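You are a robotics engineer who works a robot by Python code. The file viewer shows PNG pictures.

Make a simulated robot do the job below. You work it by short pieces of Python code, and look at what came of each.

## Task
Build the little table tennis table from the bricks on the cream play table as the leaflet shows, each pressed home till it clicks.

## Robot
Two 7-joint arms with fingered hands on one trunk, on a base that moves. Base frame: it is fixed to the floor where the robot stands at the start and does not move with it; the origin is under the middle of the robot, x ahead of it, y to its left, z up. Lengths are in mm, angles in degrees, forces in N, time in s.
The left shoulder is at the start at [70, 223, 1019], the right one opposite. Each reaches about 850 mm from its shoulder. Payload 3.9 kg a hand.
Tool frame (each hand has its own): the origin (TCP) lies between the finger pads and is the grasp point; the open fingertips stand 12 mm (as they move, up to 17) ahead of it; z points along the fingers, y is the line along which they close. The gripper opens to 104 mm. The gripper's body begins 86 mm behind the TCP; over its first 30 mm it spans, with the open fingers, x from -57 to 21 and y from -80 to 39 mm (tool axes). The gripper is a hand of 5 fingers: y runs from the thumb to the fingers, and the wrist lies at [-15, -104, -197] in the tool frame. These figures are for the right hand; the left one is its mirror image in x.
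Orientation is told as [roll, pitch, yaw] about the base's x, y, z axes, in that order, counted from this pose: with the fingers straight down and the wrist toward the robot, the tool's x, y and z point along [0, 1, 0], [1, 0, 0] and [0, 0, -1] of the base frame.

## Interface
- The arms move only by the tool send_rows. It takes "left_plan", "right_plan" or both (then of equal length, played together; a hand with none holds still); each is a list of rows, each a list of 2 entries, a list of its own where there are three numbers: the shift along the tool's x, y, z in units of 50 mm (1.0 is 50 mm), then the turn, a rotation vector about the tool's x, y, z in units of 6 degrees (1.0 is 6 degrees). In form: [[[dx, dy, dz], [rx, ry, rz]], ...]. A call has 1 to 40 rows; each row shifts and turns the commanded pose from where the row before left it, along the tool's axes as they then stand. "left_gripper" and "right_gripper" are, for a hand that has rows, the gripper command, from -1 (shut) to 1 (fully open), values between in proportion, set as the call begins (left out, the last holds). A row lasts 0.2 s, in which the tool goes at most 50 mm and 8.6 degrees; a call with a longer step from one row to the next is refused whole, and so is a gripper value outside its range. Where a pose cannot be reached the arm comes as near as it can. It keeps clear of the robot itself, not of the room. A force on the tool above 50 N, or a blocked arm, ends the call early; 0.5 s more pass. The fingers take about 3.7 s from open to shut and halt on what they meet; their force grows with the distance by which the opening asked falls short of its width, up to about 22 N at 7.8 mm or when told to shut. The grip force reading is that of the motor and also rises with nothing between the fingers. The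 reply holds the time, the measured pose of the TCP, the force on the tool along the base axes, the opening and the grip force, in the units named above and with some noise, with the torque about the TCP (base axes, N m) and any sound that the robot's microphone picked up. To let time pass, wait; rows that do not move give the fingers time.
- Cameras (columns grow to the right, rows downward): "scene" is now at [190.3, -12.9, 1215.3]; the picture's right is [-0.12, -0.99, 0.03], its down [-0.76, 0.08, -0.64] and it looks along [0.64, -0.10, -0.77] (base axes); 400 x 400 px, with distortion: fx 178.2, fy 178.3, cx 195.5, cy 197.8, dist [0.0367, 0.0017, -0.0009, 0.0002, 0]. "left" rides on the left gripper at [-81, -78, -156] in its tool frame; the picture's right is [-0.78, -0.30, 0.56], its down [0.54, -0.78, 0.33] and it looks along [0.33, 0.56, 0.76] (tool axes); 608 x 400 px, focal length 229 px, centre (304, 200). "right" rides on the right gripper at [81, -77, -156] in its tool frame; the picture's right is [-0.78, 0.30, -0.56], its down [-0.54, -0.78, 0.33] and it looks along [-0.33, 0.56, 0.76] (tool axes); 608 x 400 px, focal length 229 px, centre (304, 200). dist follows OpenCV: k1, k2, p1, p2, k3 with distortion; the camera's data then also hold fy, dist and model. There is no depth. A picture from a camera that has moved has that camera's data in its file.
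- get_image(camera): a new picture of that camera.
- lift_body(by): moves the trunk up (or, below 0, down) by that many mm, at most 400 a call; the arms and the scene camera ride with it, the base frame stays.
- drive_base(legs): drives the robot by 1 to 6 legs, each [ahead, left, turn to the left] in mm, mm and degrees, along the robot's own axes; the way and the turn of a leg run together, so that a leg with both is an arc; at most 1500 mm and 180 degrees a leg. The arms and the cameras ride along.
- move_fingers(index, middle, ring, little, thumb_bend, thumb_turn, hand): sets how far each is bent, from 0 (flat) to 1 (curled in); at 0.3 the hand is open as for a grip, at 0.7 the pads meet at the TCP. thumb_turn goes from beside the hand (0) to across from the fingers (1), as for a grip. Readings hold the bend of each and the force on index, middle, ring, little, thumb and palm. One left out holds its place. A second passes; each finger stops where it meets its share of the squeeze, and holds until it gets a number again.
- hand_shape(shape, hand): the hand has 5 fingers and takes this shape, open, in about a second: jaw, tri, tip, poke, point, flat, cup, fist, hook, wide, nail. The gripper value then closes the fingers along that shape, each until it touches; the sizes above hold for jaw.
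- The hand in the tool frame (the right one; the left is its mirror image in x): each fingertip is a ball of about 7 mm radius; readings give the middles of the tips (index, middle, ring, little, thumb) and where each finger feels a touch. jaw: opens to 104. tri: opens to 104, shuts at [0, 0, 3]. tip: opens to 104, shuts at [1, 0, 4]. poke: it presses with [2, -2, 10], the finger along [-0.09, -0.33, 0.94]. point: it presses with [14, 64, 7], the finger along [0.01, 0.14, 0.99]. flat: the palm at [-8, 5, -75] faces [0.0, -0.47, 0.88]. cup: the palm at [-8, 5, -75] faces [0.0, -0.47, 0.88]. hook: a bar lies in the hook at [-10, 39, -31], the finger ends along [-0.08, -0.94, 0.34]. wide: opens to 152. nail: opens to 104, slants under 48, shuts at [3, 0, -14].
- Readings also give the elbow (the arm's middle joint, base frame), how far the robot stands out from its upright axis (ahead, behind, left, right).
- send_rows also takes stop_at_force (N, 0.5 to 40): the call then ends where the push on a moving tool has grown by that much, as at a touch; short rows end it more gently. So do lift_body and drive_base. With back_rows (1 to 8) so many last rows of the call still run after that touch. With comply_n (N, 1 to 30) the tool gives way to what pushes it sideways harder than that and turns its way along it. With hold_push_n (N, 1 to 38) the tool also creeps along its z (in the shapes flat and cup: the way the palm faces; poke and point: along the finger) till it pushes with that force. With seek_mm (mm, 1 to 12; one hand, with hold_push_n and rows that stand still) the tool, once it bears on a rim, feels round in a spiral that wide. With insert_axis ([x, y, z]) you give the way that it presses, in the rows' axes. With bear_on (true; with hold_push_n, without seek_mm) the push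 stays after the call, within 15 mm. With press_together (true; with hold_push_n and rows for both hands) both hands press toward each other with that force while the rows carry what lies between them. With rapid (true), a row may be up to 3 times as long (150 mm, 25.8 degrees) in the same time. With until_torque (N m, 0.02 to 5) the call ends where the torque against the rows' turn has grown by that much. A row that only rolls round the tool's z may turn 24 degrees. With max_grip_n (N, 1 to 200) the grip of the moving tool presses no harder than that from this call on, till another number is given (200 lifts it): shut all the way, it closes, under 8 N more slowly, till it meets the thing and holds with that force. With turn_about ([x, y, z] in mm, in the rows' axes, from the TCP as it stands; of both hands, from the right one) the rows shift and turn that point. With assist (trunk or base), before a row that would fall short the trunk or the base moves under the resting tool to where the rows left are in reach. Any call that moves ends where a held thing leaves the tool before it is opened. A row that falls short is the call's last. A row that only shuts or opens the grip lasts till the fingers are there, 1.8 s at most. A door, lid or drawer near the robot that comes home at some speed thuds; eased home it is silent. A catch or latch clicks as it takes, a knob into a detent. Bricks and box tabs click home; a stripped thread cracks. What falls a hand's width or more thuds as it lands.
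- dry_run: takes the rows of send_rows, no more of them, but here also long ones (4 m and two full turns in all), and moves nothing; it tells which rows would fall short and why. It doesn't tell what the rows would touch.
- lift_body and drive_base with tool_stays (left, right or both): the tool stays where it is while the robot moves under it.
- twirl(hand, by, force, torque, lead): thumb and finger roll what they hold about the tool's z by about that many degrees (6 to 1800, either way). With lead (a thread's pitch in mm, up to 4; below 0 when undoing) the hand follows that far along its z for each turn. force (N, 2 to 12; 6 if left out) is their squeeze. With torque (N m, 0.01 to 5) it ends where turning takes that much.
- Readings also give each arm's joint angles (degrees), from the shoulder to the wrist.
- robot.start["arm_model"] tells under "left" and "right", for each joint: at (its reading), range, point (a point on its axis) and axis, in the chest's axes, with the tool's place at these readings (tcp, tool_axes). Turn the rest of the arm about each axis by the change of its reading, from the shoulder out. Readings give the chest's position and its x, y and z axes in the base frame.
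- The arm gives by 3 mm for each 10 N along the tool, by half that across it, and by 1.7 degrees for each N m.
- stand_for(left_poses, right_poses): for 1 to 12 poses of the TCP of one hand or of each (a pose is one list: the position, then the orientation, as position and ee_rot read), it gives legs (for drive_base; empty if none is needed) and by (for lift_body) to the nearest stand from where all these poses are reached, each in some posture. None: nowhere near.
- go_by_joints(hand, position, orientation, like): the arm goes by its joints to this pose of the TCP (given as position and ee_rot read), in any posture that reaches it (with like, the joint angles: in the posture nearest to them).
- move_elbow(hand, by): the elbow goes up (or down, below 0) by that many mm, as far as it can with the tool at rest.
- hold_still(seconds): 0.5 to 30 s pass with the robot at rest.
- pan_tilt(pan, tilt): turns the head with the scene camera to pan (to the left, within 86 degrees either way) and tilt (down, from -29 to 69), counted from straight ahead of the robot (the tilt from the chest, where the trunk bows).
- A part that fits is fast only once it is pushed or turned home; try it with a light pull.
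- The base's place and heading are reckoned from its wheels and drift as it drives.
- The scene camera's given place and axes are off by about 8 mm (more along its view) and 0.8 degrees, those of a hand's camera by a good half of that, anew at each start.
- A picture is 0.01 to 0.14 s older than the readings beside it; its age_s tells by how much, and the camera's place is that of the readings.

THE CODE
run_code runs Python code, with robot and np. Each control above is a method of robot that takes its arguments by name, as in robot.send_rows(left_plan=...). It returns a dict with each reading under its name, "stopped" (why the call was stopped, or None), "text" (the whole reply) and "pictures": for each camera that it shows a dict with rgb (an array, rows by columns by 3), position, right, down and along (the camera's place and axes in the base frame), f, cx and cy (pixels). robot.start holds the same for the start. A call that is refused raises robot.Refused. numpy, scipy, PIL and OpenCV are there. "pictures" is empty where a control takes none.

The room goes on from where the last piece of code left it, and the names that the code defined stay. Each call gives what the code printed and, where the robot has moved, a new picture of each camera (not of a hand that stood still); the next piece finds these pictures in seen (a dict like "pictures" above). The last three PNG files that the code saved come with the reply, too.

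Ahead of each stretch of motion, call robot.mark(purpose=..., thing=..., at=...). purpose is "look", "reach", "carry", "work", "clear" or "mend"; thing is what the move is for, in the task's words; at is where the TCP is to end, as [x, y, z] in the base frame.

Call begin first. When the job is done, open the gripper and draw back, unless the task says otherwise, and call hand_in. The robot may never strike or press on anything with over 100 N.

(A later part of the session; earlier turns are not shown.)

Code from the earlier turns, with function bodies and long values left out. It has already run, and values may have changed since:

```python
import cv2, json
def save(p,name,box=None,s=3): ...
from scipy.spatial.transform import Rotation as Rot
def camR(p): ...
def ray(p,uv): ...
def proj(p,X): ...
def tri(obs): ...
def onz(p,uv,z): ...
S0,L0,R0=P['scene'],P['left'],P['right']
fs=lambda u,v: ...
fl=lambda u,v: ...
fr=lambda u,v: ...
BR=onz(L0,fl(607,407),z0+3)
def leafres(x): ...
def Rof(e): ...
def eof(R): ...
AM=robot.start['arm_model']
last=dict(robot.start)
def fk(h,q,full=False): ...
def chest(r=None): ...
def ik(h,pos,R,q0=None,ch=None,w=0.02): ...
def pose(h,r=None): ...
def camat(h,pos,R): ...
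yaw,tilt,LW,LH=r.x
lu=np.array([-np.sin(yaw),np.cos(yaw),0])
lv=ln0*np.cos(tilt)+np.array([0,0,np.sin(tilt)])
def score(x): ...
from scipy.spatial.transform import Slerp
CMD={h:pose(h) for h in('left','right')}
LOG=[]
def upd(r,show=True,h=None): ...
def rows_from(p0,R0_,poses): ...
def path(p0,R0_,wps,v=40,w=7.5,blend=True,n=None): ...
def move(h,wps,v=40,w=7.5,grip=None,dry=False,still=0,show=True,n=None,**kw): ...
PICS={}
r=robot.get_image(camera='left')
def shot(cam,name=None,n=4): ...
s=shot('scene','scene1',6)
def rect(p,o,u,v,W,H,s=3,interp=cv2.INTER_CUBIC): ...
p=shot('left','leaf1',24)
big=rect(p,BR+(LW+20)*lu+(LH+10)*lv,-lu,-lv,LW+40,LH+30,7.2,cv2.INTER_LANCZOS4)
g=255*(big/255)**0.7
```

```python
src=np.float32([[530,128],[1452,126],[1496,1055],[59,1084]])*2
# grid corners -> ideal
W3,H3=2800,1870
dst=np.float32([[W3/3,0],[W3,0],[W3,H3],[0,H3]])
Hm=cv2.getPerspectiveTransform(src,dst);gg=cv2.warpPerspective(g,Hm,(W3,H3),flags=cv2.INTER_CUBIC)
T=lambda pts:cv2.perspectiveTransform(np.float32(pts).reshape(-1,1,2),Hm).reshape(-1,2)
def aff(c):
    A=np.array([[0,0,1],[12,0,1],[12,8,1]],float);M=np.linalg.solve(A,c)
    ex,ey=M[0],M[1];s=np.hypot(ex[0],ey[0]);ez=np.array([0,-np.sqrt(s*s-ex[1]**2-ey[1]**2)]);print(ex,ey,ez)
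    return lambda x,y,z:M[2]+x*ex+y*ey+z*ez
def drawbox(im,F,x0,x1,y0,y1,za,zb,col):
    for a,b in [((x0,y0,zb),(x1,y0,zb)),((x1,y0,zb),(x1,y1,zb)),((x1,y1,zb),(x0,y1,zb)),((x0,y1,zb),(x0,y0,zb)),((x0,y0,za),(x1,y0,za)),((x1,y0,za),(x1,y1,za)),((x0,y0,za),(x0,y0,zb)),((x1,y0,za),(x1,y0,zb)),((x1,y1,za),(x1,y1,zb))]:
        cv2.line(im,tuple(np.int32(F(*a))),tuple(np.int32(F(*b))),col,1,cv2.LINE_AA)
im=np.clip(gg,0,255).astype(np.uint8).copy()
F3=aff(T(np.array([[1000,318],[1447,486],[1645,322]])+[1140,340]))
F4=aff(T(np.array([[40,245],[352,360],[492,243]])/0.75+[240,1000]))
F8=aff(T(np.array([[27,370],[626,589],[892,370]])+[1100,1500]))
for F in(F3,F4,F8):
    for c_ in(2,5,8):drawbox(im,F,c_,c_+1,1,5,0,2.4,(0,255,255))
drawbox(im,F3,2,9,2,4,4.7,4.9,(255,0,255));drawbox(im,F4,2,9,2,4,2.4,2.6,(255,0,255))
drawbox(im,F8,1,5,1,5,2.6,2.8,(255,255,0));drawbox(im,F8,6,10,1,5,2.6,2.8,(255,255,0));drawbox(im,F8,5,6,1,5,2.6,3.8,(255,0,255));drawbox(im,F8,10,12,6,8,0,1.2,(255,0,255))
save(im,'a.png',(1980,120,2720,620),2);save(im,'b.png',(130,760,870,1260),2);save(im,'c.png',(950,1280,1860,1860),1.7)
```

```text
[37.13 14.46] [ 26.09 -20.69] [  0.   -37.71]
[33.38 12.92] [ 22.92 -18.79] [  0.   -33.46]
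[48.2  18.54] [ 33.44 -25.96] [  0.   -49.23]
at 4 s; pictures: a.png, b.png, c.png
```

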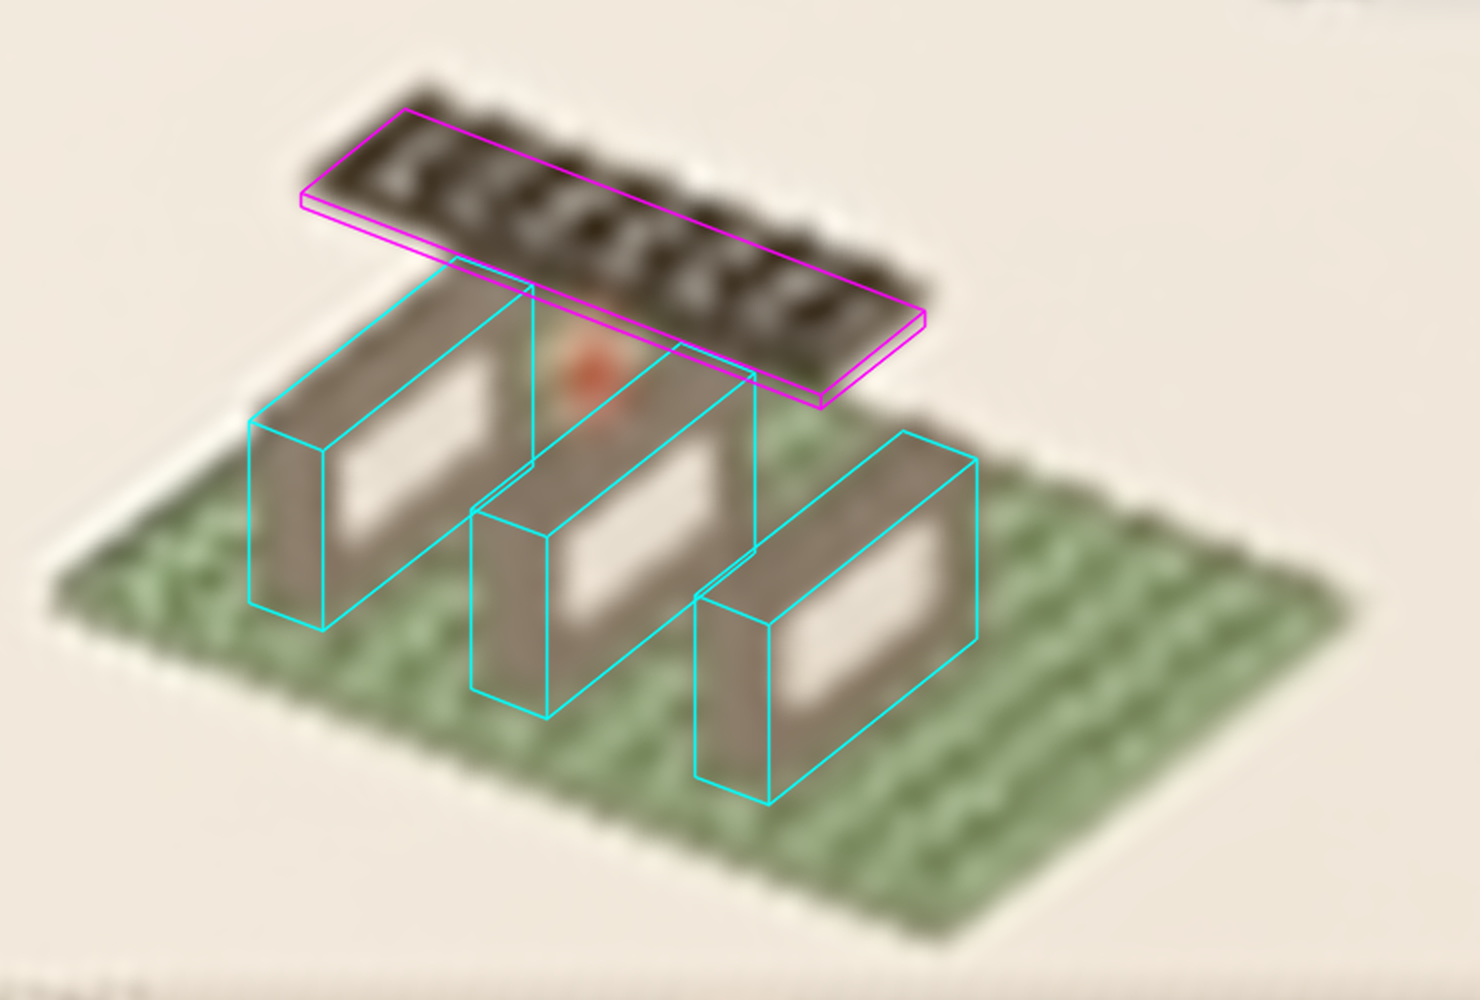

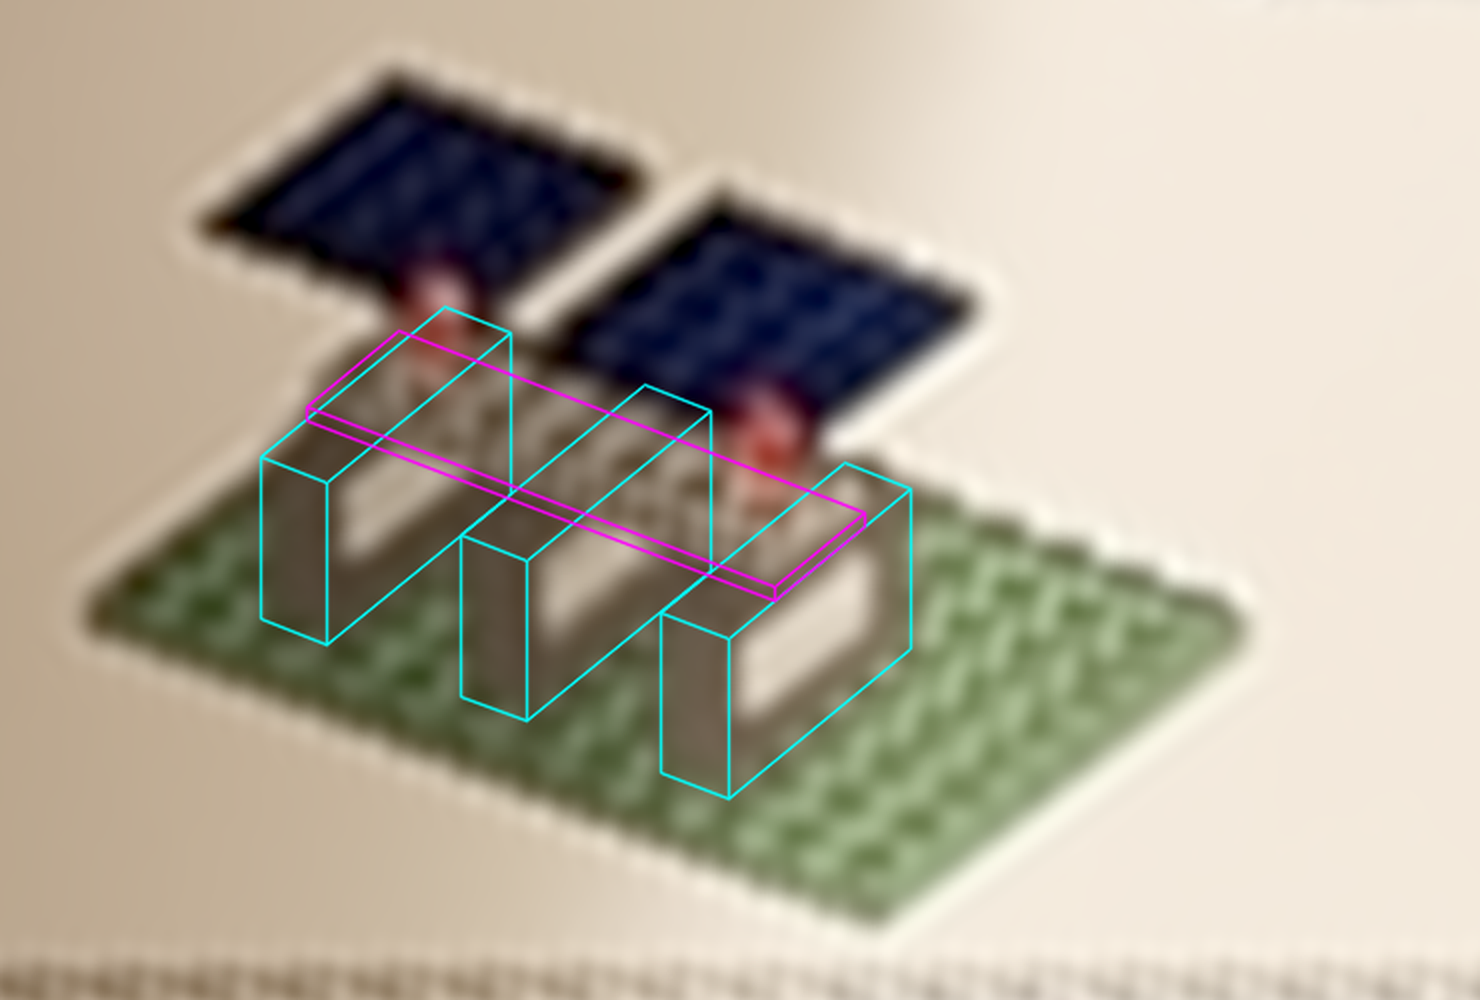

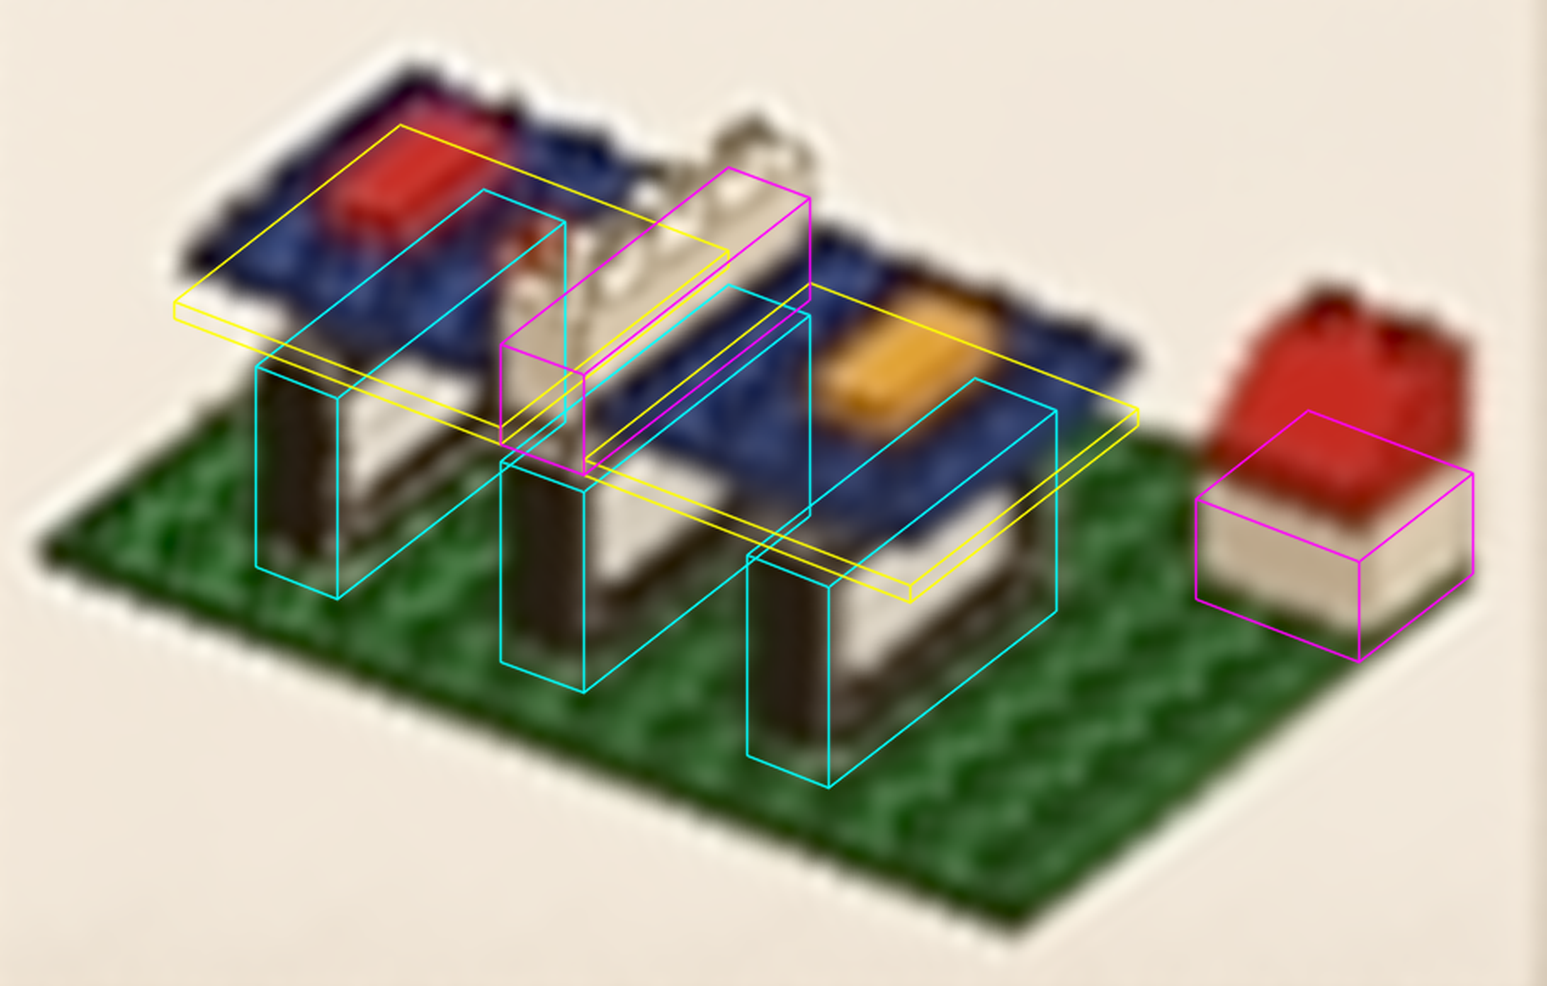

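```python
def topview(p,z,x0,x1,y0,y1,s=2,grid=50,gam=1.0):
    im=rect(p,[x1,y1,z],[0,-1,0],[-1,0,0],y1-y0,x1-x0,s);im=(255*(im/255)**gam).astype(np.uint8).copy()
    if grid:
        for x in np.arange(np.ceil(x0/grid)*grid,x1,grid):
            for y in np.arange(np.ceil(y0/grid)*grid,y1,grid):
                cv2.drawMarker(im,(int((y1-y)*s),int((x1-x)*s)),(0,140,255),cv2.MARKER_CROSS,7,1)
            cv2.putText(im,'%d'%x,(2,int((x1-x)*s)+4),0,0.45,(0,120,255),1)
        for y in np.arange(np.ceil(y0/grid)*grid,y1,grid):cv2.putText(im,'%d'%y,(int((y1-y)*s)-14,12),0,0.45,(0,120,255),1)
    return im
for nm,k in zip('abc',['0left','0right','scene1']): save(topview(PICS[k],762,400,1120,-400,260,1.7),nm+'.png',s=1)
```

```text
at 4 s; pictures: a.png, b.png, c.png
```

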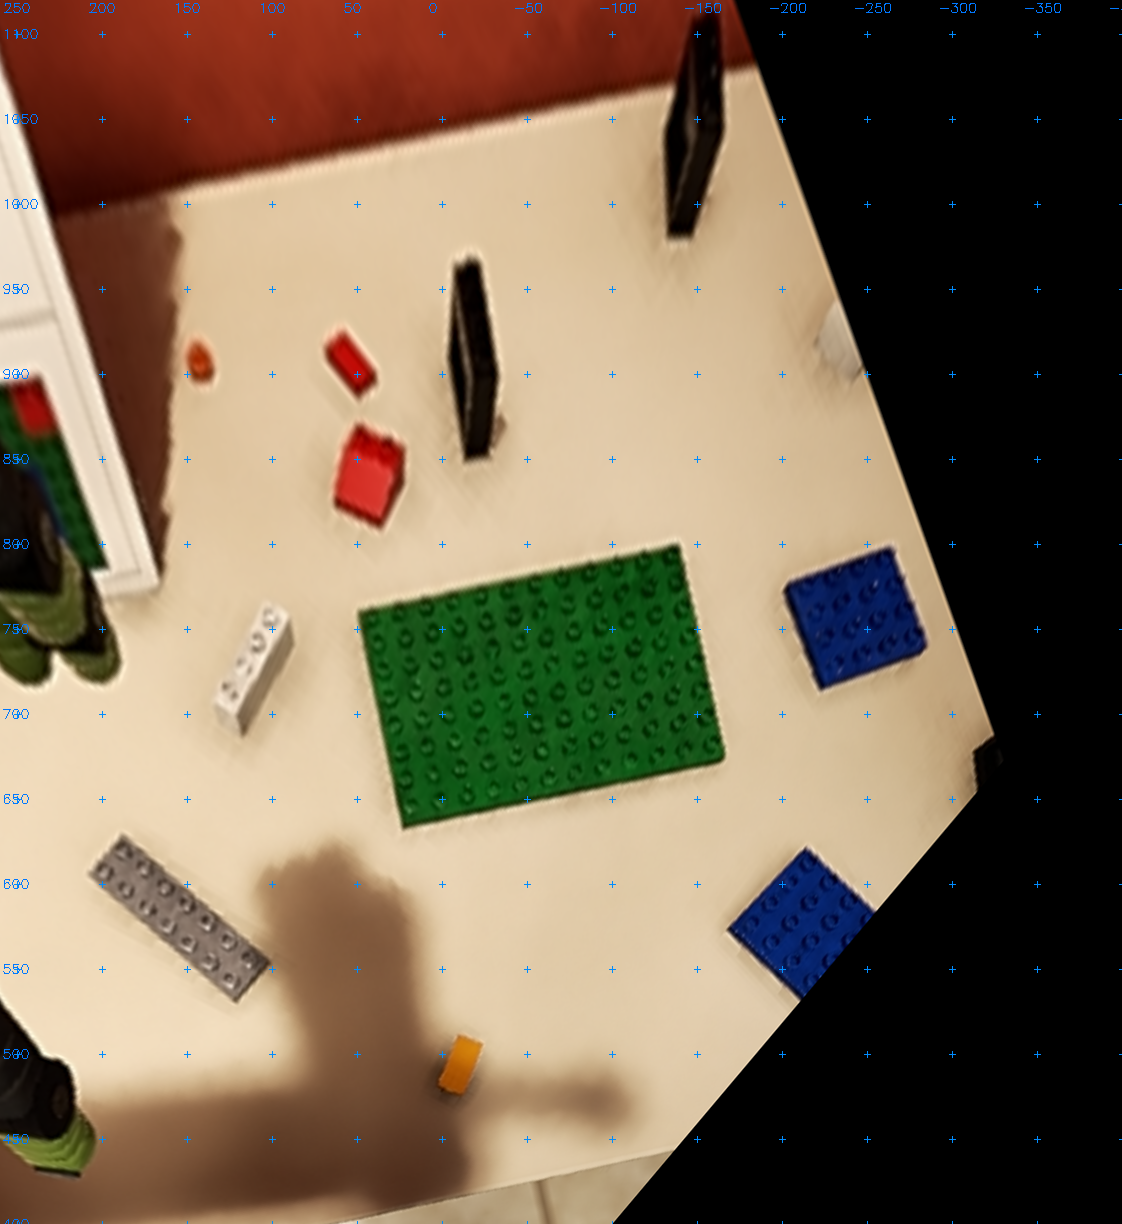

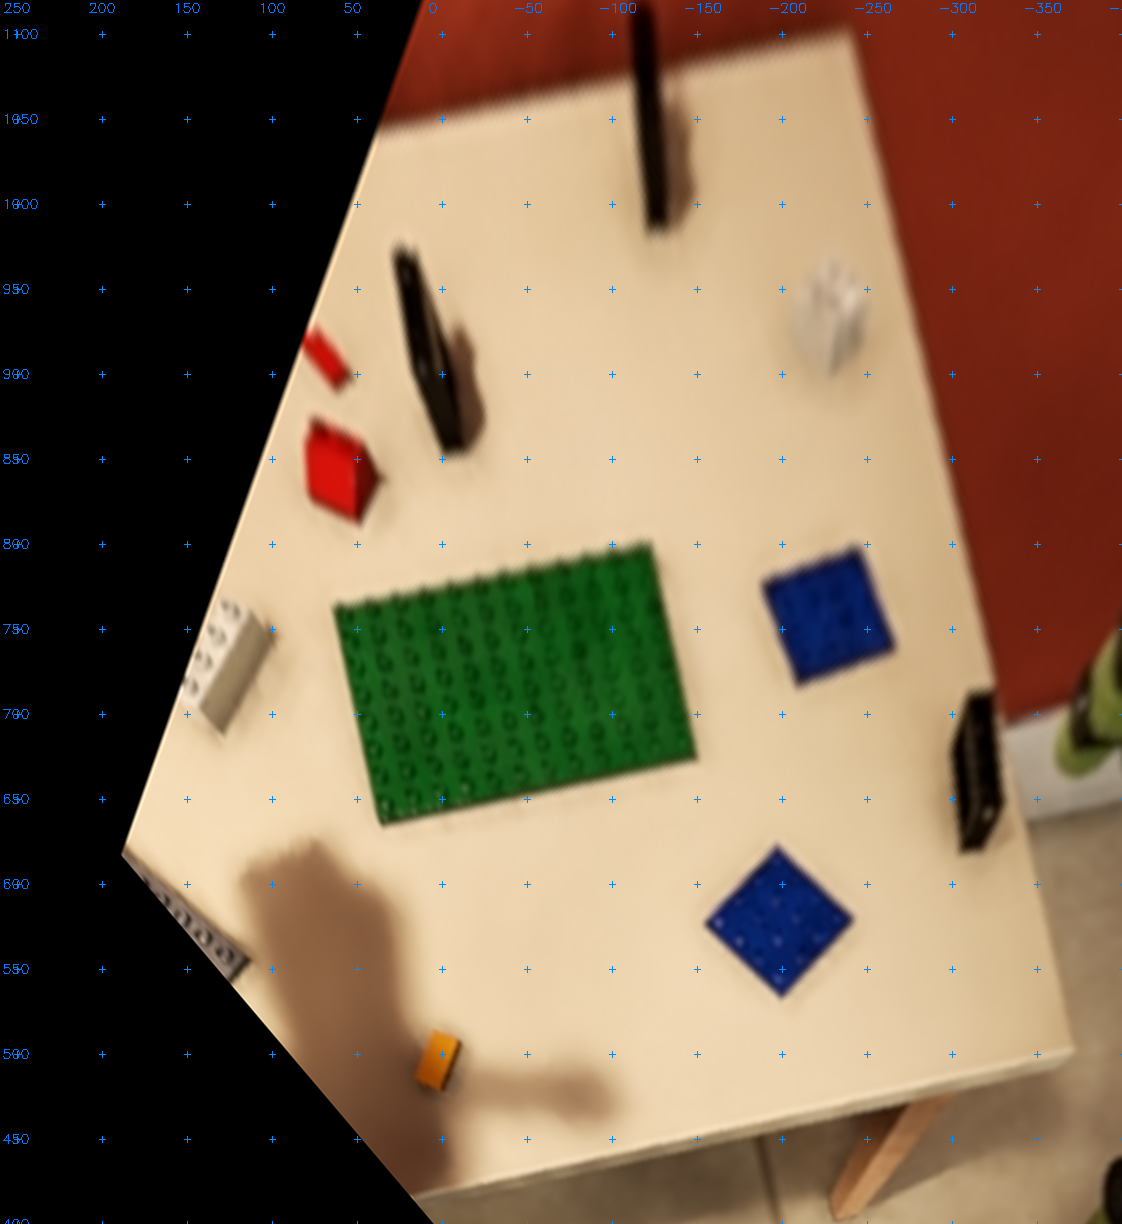

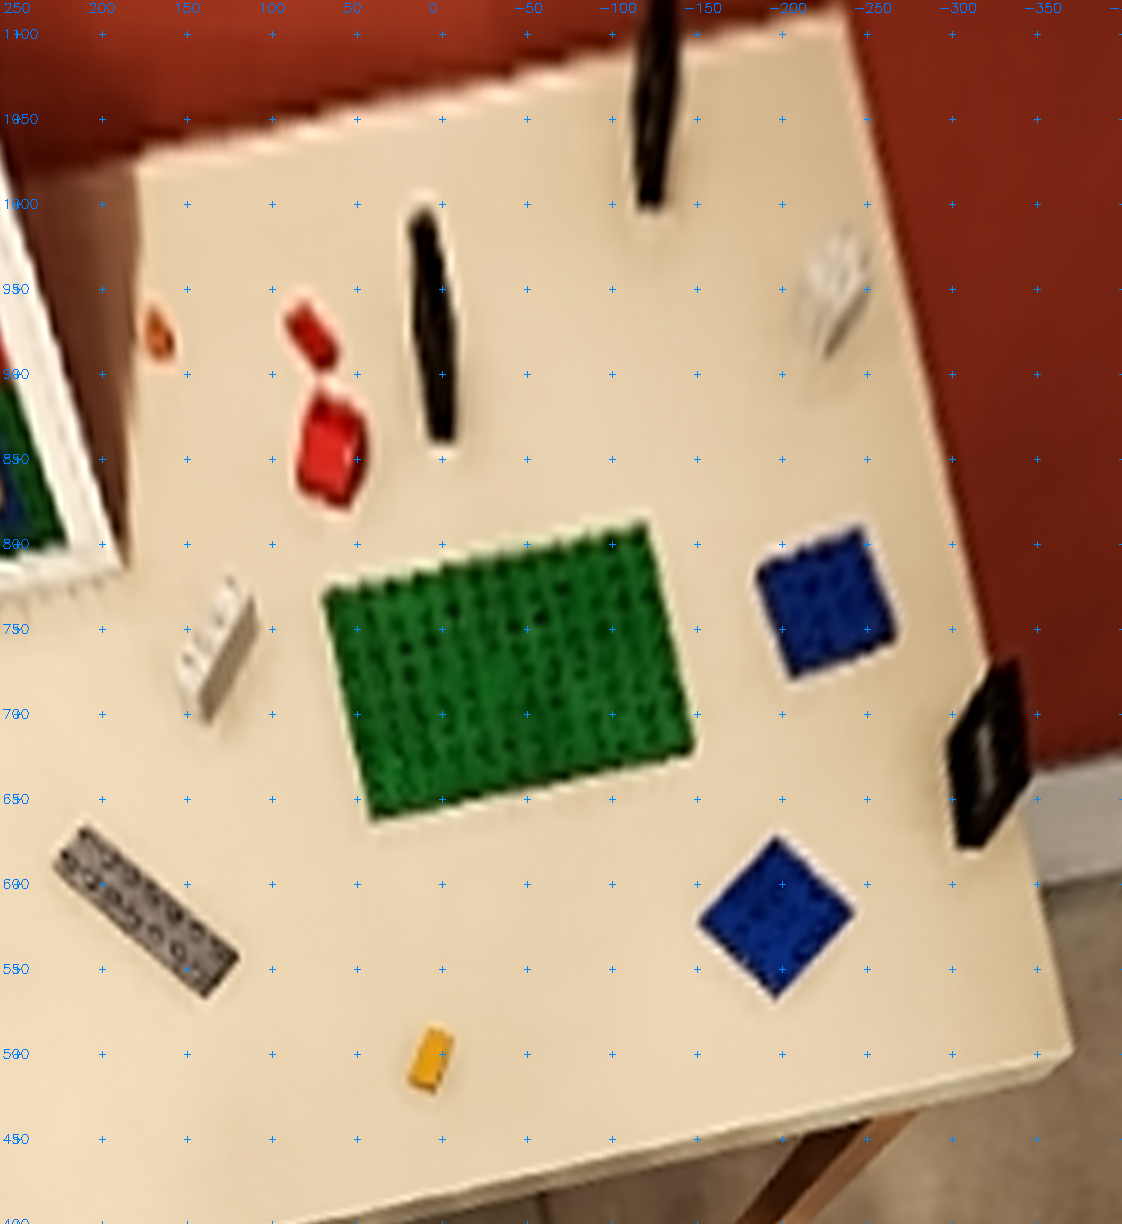

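```python
s=PICS['scene1']
print('wall floor',onz(s,(273,184),0),onz(s,(398,153),0))
print('leg floor',onz(s,(229,275),0),onz(s,(77,331),0),onz(s,(52,346),0))
for z in(150,250,350):print('base',z,onz(s,(188,332),z),onz(s,(120,398),z),onz(s,(256,398),z),onz(L0,(478,392),z),onz(R0,(96,360),z))
for h in('left','right'):
    pt=np.array(AM[h]['point']);print(np.linalg.norm(pt[3]-pt[1]),np.linalg.norm(pt[5]-pt[3]),np.array(AM[h]['tool_axes'])@(pt[5]-AM[h]['tcp']),np.array(AM[h]['tool_axes'])@np.array(AM[h]['axis'][6]))
for ps in ([[1003,-133,800,0,0,0]],[[1003,-133,800,0,0,90]],[[876,-8,800,0,0,99]],[[646,-308,800,0,0,94]],[[700,-80,800,0,0,102]],[[1003,-133,800,0,0,90],[646,-308,800,0,0,94],[700,-80,800,0,0,102]]):
    print('R',ps,robot.stand_for(right_poses=ps)['text'])
for ps in ([[1003,-133,800,0,0,-90]],[[876,-8,800,0,0,-81]],[[876,-8,800,0,0,9]],[[680,0,800,0,0,-78]]):
    print('L',ps,robot.stand_for(left_poses=ps)['text'])
print(last['text'])
```

```text
wall floor [1297.45 -933.02    0.  ] [ 1619.47 -2502.02     0.  ]
leg floor [ 524.95 -306.61   -0.  ] [350.07 567.27   0.  ] [306.63 668.22   0.  ]
base 150 [257.21 -12.98 150.  ] [ 95.09 267.58 150.  ] [  26.87 -260.89  150.  ] [190.29 163.46 150.  ] [ 167.12 -195.96  150.  ]
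base 250 [250.91 -12.82 250.  ] [104.01 241.42 250.  ] [  42.18 -237.47  250.  ] [212.53 150.11 250.  ] [ 184.32 -195.8   250.  ]
base 350 [244.62 -12.66 350.  ] [112.92 215.25 350.  ] [  57.5  -214.05  350.  ] [234.77 136.76 350.  ] [ 201.52 -195.65  350.  ]
328.1737497119476 303.05083731941744 [  14.93 -104.44 -197.24] [ 0.  -0.6 -0.8]
328.19355569541585 303.0227219203207 [ -15.03 -104.38 -197.26] [-0.   0.6  0.8]
R [[1003, -133, 800, 0, 0, 0]] legs: [[300.0, 0.0, 0.0], [0.0, 0.0, 15.0]]
by: 0.0
R [[1003, -133, 800, 0, 0, 90]] legs: [[300.0, -75.0, 0.0], [0.0, 0.0, 60.0]]
by: 0.0
R [[876, -8, 800, 0, 0, 99]] legs: [[300.0, 0.0, 0.0], [0.0, 0.0, 15.0]]
by: 0.0
R [[646, -308, 800, 0, 0, 94]] legs: [[150.0, 0.0, 0.0]]
by: 0.0
R [[700, -80, 800, 0, 0, 102]] legs: [[150.0, 0.0, 0.0]]
by: -100.0
R [[1003, -133, 800, 0, 0, 90], [646, -308, 800, 0, 0, 94], [700, -80, 800, 0, 0, 102]] legs: [[375.0, 0.0, 0.0], [0.0, 0.0, 30.0]]
by: 100.0
L [[1003, -133, 800, 0, 0, -90]] legs: [[675.0, -675.0, 0.0]]
by: 0.0
L [[876, -8, 800, 0, 0, -81]] legs: [[300.0, -75.0, 0.0]]
by: 0.0
L [[876, -8, 800, 0, 0, 9]] legs: [[225.0, -75.0, 0.0]]
by: 0.0
L [[680, 0, 800, 0, 0, -78]] legs: [[75.0, 0.0, 0.0]]
by: -100.0
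time_s: 3.9
left_position: [698.5, 527.6, 1043.1]
left_ee_rot: [6.1, -21.1, -16.7]
left_ft_force: [-0.6, 0.8, -0.2]
left_ft_torque: [0.0, -0.04, 0.01]
left_finger_gap: 103.6
left_gripper_force: 0.0
left_shape: jaw
left_bend: [0.3, 0.3, 0.3, 0.3, 0.3, 0.97]
left_finger forces: [0.1, 0.0, 0.0, 0.0, 0.1, 0.0]
left_fingertips: [[-5.3, 58.2, 2.5], [11.6, 59.0, 4.0], [28.2, 59.2, 0.1], [42.6, 57.2, -19.1], [-0.5, -59.0, 2.8]]
left_joint angles: [106.1, 50.3, -45.2, 40.6, 79.1, -69.1, -34.6]
left_elbow: [290.0, 467.4, 1046.6]
right_position: [420.5, -276.6, 1003.8]
right_ee_rot: [-0.1, 0.1, 0.1]
right_ft_force: [0.8, 0.1, -0.7]
right_ft_torque: [0.02, 0.01, -0.02]
right_finger_gap: 103.8
right_gripper_force: 0.0
right_shape: jaw
right_bend: [0.3, 0.3, 0.3, 0.3, 0.3, 0.97]
right_finger forces: [0.1, 0.0, 0.1, 0.1, 0.0, 0.0]
right_fingertips: [[6.4, 57.8, 3.0], [-10.2, 58.8, 4.4], [-28.3, 58.9, -0.2], [-43.5, 57.4, -18.9], [0.3, -58.8, 3.0]]
right_joint angles: [11.4, 121.7, 26.8, 127.9, 101.6, -63.4, 52.5]
right_elbow: [90.2, -495.3, 1196.6]
left joints allow a turn about the tool's z of: [10.0, -110.0]
trunk travel left (down, up): [-147.0, 244.0]
robot x, y, heading: [0.8, 0.8, -0.1]
stands out: [769.0, 433.0, 624.0, 576.0]
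chest position: [32.4, 0.3, 1027.2]
chest axes: [[0.9773, -0.0001, -0.2117], [0.0, 1.0, -0.0006], [0.2117, 0.0006, 0.9773]]
head pan, tilt: [-7.2, 37.8]
at 4 s; pictures: scene
```

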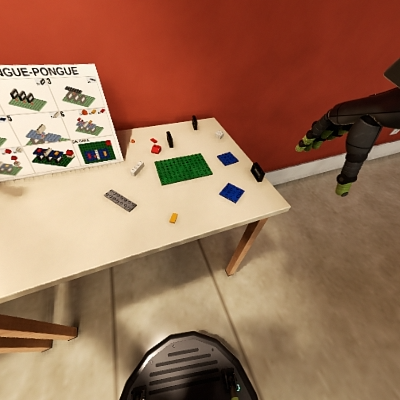

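```python
def Rg(yaw,tilt=0,lean=0):
    # tilt about the closing axis (tool y), lean about tool x
    return Rof([0,0,yaw])@Rot.from_euler('y',tilt,degrees=True).as_matrix()@Rot.from_euler('x',lean,degrees=True).as_matrix()
print(Rg(90,-30)[:,2])
cp0,cR0=chest()
def chest_at(x,y,hd,dz=0):
    Z=Rot.from_euler('z',hd,degrees=True).as_matrix();return Z@cp0+[x,y,dz],Z@cR0
TESTS=[('C','right',[646,-308,795],Rg(94,-15)),('A','right',[876,-8,795],Rg(99,-25)),('B','right',[1003,-133,795],Rg(90,-35)),('B0','right',[1003,-133,795],Rg(0)),
('p2','right',[683,3,800],Rg(102,-25)),('p8','right',[703,-90,800],Rg(102,-35)),
('grey','left',[575,157,777],Rg(-41)),('greyP','left',[688,-20,820],Rg(12)),('greyR','right',[575,157,777],Rg(139)),
('b1','right',[748,-232,777],Rg(20)),('b2','right',[572,-202,777],Rg(45)),('bP','right',[685,-4,825],Rg(12)),('bP2','right',[701,-83,825],Rg(12)),
('w','left',[712,112,782],Rg(-30)),('wP','left',[693,-44,830],Rg(12)),('wR','right',[712,112,782],Rg(60)),('wR2','right',[712,112,782],Rg(-30)),
('rt','left',[897,60,777],Rg(-52)),('rtP','left',[683,3,830],Rg(-78)),('ot','right',[492,-5,777],Rg(72)),('otP','right',[703,-90,830],Rg(102)),
('ball','right',[893,150,777],Rg(60)),('ballL','left',[893,150,777],Rg(15)),('w2','right',[915,-230,782],Rg(45)),('w2P','right',[774,-116,785],Rg(12)),('sl','right',[825,47,782],Rg(68)),('slP','right',[774,-116,805],Rg(102))]
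Q0={h:robot.start[h+'_joint angles'] for h in('left','right')}
for stand in[(260,-30,12,0),(260,-30,12,100)]:
    print(stand)
    for nm,h,p_,R_ in TESTS:
        q,e=ik(h,p_,R_,[60,60,-20,100,80,-70,30],chest_at(*stand));rg=np.array(AM[h]['range']);print('  %-6s'%nm,h[0],q.round(0),'err %.1f'%e,'marg %.0f'%np.min([q-rg[:,0],rg[:,1]-q]))
```

```text
[ 0.5  -0.   -0.87]
(260, -30, 12, 0)
  C      r [ 75. 110. -76. 130. 124. -49. -83.] err 0.0 marg 14
  A      r [ 69.  34. -48.  93.  73. -69. -52.] err 0.0 marg 46
  B      r [ 69.  38. -40.  73.  75. -61. -74.] err 0.0 marg 54
  B0     r [ 77.  31. -49.  73.  36. -79.  40.] err 0.0 marg 36
  p2     r [ 63.  42. -54. 133.  61. -72. -21.] err 0.0 marg 11
  p8     r [ 48.  64. -41. 139.  64. -56. -36.] err 0.0 marg 5
  grey   l [ 50.  53. -44. 144.  59. -78.  21.] err 2.1 marg 0
  greyP  l [  85.    2.  -77.  114.   39. -115.   93.] err 0.0 marg 0
  greyR  r [ 70.   4. -62.  98.  85. -89. -42.] err 0.0 marg 26
  b1     r [ 37.  78. -30. 133.  54. -66.  45.] err 0.0 marg 11
  b2     r [ 33. 106. -44. 144.  87. -28.   7.] err 55.9 marg 0
  bP     r [  77.   27.  -65.  134.   41. -115.   83.] err 0.0 marg 0
  bP2    r [  64.   39.  -48.  140.   41. -113.   68.] err 0.0 marg 2
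  w      l [ 64.  32. -54. 120.  49. -84.  27.] err 0.0 marg 24
  wP     l [  87.   -2.  -77.  109.   40. -115.   93.] err 0.0 marg 0
  wR     r [ 69.  19. -60. 111.  47. -83.  28.] err 0.0 marg 32
  wR2    r [  97.   -0.  -92.   95.   58. -115.  132.] err 0.0 marg 0
  rt     l [ 80.   6. -53.  60.  66. -71. -23.] err 0.0 marg 29
  rtP    l [ 75.  17. -56. 107.  77. -84. -11.] err 0.0 marg 31
  ot     r [ 67.  26. -70. 144.  56. -93.  42.] err 49.9 marg 0
  otP    r [ 61.  46. -35. 116.  94. -90. -32.] err 0.0 marg 25
  ball   r [ 80.   6. -56.  63.  57. -68.  -3.] err 0.0 marg 29
  ballL  l [ 77.  13. -58.  79.  29. -86.  53.] err 0.0 marg 29
  w2     r [ 61.  53. -35.  87.  73. -72. -15.] err 0.0 marg 43
  w2P    r [ 56.  46. -44. 128.  38. -96.  56.] err 0.0 marg 16
  sl     r [ 71.  26. -52.  93.  64. -75.  -4.] err 0.0 marg 40
  slP    r [ 62.  44. -34. 100.  93. -93. -47.] err 0.0 marg 22
(260, -30, 12, 100)
  C      r [ 59. 102. -81. 124. 122. -32. -94.] err 0.1 marg 20
  A      r [ 61.  33. -51.  88.  70. -58. -59.] err 0.0 marg 56
  B      r [ 61.  35. -40.  66.  76. -52. -83.] err 0.0 marg 58
  B0     r [ 68.  29. -49.  68.  31. -68.  41.] err 0.0 marg 47
  p2     r [ 51.  43. -61. 127.  48. -59. -27.] err 0.0 marg 17
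  p8     r [ 39.  64. -53. 132.  49. -41. -38.] err 0.0 marg 12
  grey   l [ 34.  53. -50. 137.  43. -65.  14.] err 0.0 marg 7
  greyP  l [  61.    2.  -74.  110.   12. -111.   78.] err 0.0 marg 4
  greyR  r [ 61.   6. -68.  93.  78. -82. -52.] err 0.0 marg 29
  b1     r [ 22.  70. -31. 127.  37. -57.  45.] err 0.0 marg 17
  b2     r [ 17.  92. -54. 144.  17. -30.  53.] err 22.2 marg 0
  bP     r [  52.   26.  -61.  130.   16. -108.   68.] err 0.0 marg 7
  bP2    r [  45.   40.  -51.  136.   21. -100.   63.] err 0.0 marg 8
  w      l [ 52.  32. -57. 114.  38. -72.  22.] err 0.0 marg 30
  wP     l [  63.   -2.  -75.  107.   14. -112.   80.] err 0.0 marg 3
  wR     r [ 57.  19. -63. 106.  37. -72.  22.] err 0.0 marg 38
  wR2    r [  77.   -1.  -89.   90.   35. -115.  125.] err 0.0 marg 0
  rt     l [ 72.   4. -55.  52.  64. -61. -31.] err 0.0 marg 27
  rtP    l [ 64.  19. -61. 105.  69. -75. -19.] err 0.0 marg 39
  ot     r [ 31.  34. -67. 144.  22. -81.  22.] err 16.7 marg 0
  otP    r [ 50.  48. -40. 114.  87. -79. -42.] err 0.0 marg 30
  ball   r [ 72.   4. -58.  56.  54. -58.  -8.] err 0.0 marg 27
  ballL  l [ 67.  11. -59.  73.  21. -76.  53.] err 0.0 marg 34
  w2     r [ 52.  50. -37.  81.  71. -60. -20.] err 0.0 marg 55
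  w2P    r [ 42.  44. -45. 122.  24. -83.  54.] err 0.0 marg 22
  sl     r [ 62.  25. -55.  88.  59. -64.  -9.] err 0.0 marg 48
  slP    r [ 52.  44. -39.  96.  88. -83. -56.] err 0.0 marg 32
at 4 s; pictures: none, as the robot has not moved
```

```python
for stand in[(190,-20,12,0),(190,-20,12,90),(210,0,8,90)]:
    print(stand);o=[]
    for nm,h,p_,R_ in TESTS:
        q,e=ik(h,p_,R_,[60,60,-20,100,80,-70,30],chest_at(*stand));rg=np.array(AM[h]['range']);m=np.min([q-rg[:,0],rg[:,1]-q],0);o.append('%s e%.0f m%.0f(j%d) el%.0f'%(nm,e,m.min(),m.argmin()+1,q[3]))
    print(' | '.join(o))
```

```text
(190, -20, 12, 0)
C e0 m28(j4) el116 | A e0 m45(j6) el73 | B e0 m41(j4) el43 | B0 e0 m42(j4) el44 | p2 e0 m24(j4) el120 | p8 e0 m19(j4) el125 | grey e0 m13(j4) el131 | greyP e0 m4(j6) el98 | greyR e0 m22(j6) el87 | b1 e0 m26(j4) el118 | b2 e10 m0(j4) el144 | bP e0 m6(j6) el123 | bP2 e0 m12(j6) el128 | w e0 m36(j6) el104 | wP e0 m5(j6) el94 | wR e0 m38(j6) el99 | wR2 e0 m0(j6) el86 | rt e4 m6(j4) el8 | rtP e0 m32(j6) el89 | ot e18 m0(j4) el144 | otP e0 m21(j6) el100 | ball e0 m20(j2) el33 | ballL e0 m25(j2) el52 | w2 e0 m42(j6) el64 | w2P e0 m26(j6) el114 | sl e0 m42(j6) el75 | slP e0 m19(j6) el81
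(190, -20, 12, 90)
C e0 m32(j4) el112 | A e0 m49(j2) el68 | B e0 m31(j4) el33 | B0 e0 m35(j4) el37 | p2 e0 m29(j4) el115 | p8 e0 m24(j4) el120 | grey e0 m18(j4) el126 | greyP e0 m12(j6) el96 | greyR e0 m28(j6) el82 | b1 e0 m31(j4) el113 | b2 e0 m4(j4) el140 | bP e0 m15(j6) el121 | bP2 e0 m19(j4) el125 | w e0 m45(j4) el99 | wP e0 m12(j6) el92 | wR e0 m43(j2) el95 | wR2 e0 m1(j6) el82 | rt e13 m5(j4) el7 | rtP e0 m34(j2) el88 | ot e0 m2(j4) el142 | otP e0 m30(j6) el98 | ball e0 m15(j2) el18 | ballL e0 m23(j2) el45 | w2 e0 m52(j6) el58 | w2P e0 m35(j4) el109 | sl e0 m44(j2) el70 | slP e0 m27(j6) el77
(210, 0, 8, 90)
C e0 m32(j4) el112 | A e0 m48(j2) el71 | B e0 m35(j4) el37 | B0 e0 m40(j4) el42 | p2 e0 m27(j4) el117 | p8 e0 m23(j4) el121 | grey e0 m11(j4) el133 | greyP e0 m7(j6) el101 | greyR e0 m27(j2) el86 | b1 e0 m30(j4) el114 | b2 e0 m4(j4) el140 | bP e0 m15(j6) el123 | bP2 e0 m17(j4) el127 | w e0 m37(j4) el107 | wP e0 m7(j6) el97 | wR e0 m41(j2) el98 | wR2 e0 m0(j6) el86 | rt e0 m19(j2) el32 | rtP e0 m39(j2) el96 | ot e0 m0(j4) el144 | otP e0 m29(j6) el100 | ball e0 m17(j2) el30 | ballL e0 m30(j2) el60 | w2 e0 m51(j6) el60 | w2P e0 m33(j4) el111 | sl e0 m42(j2) el73 | slP e0 m26(j6) el79
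at 4 s; pictures: none, as the robot has not moved
```

```python
wp=[([560,370,1030],Rof([3,-10,-30])),([400,190,930],Rg(-51))]
r=move('left',wp,dry=True)
if 'every row' in r['text']:
    robot.mark(purpose='clear',thing='leaflet',at=[400,190,930])
    move('left',wp)
    shot('left','l2',8)
    robot.mark(purpose='reach',thing='black window frame',at=[662,-215,1094])
    upd(robot.lift_body(by=90));print(last['chest position'],last['chest axes'],last['stands out'],last['right_elbow'],last['left_elbow'])
    CMD={h:pose(h) for h in('left','right')}
    for c in('left','right','scene'): shot(c,'3'+c,8)
```

```text
every row is in reach
left fingertips at the last pose, as now bent (base frame): [[430.0, 143.0, 928.0], [444.0, 153.0, 927.0], [458.0, 162.0, 931.0], [468.0, 174.0, 950.0], [361.0, 237.0, 929.0]]
left t 7.5 pos [399.2, 193.6, 927.8] rot [0.2, 0.2, -50.9] F [0.2, -0.1, 1.8] T [-0.01, 0.01, 0.03] gap 103.6 gf 0.0 ff [0.0, 0.1, 0.0, 0.0, 0.1, 0.0]
  STOP: None {"left joints allow a turn about the tool's z of": [190.0, -170.0]}
left t 9.2 pos [398.5, 192.9, 1020.2] rot [0.2, 0.1, -50.9] F [0.1, 0.9, 0.4] T [-0.01, 0.0, -0.01] gap 103.6 gf 0.1 ff [0.0, 0.1, 0.0, 0.0, 0.1, 0.0]
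right t 9.2 pos [419.8, -278.4, 1092.7] rot [0.1, 0.2, 0.0] F [-0.4, -0.2, 0.5] T [-0.01, 0.03, -0.03] gap 103.8 gf 0.1 ff [0.0, 0.0, 0.1, 0.0, 0.1, 0.0]
[-4.1, -0.6, 1123.0] [[0.9962, 0.0, -0.087], [0.0, 1.0, 0.0001], [0.087, -0.0001, 0.9962]] [496.0, 400.0, 576.0, 557.0] [76.6, -477.1, 1323.7] [206.2, 496.6, 1059.0]
at 9 s; pictures: scene, right, left
```

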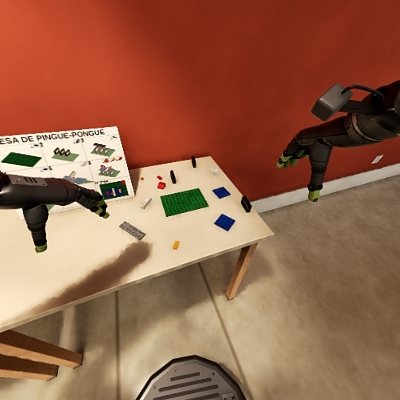

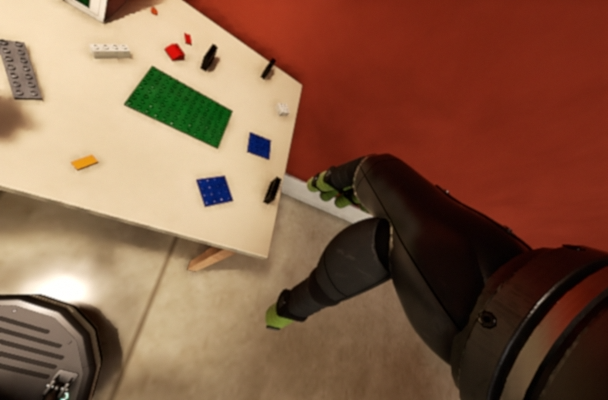

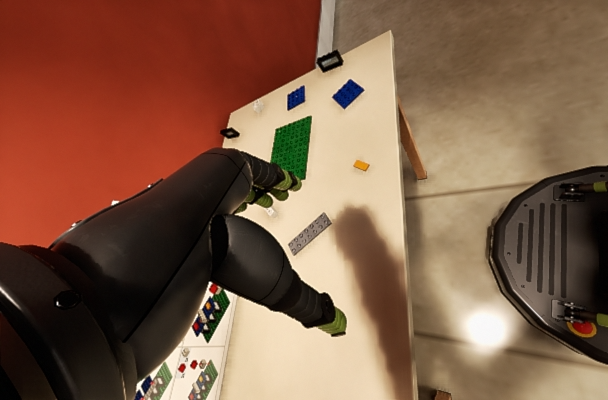

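```python
robot.mark(purpose='reach',thing='black window frame',at=[697,-216,1093])
upd(robot.drive_base(legs=[[233,-35,10]]));print(last['robot x, y, heading'],last['chest position'])
CMD={h:pose(h) for h in('left','right')}
for c in('left','right','scene'): shot(c,'4'+c,8)
```

```text
left t 11.5 pos [601.7, 238.4, 1020.1] rot [0.1, 0.2, -41.2] F [-0.8, -0.2, 0.5] T [-0.06, 0.02, -0.02] gap 103.6 gf 0.0 ff [0.1, 0.0, 0.0, 0.0, 0.0, 0.1]
right t 11.5 pos [703.4, -220.1, 1094.3] rot [0.1, 0.3, 9.9] F [-0.4, -0.5, 0.9] T [-0.04, 0.01, -0.04] gap 103.8 gf 0.2 ff [0.1, 0.1, 0.1, 0.0, 0.0, 0.0]
[241.1, -18.9, 10.0] [238.1, -19.6, 1122.2]
at 12 s; pictures: scene, right, left
```

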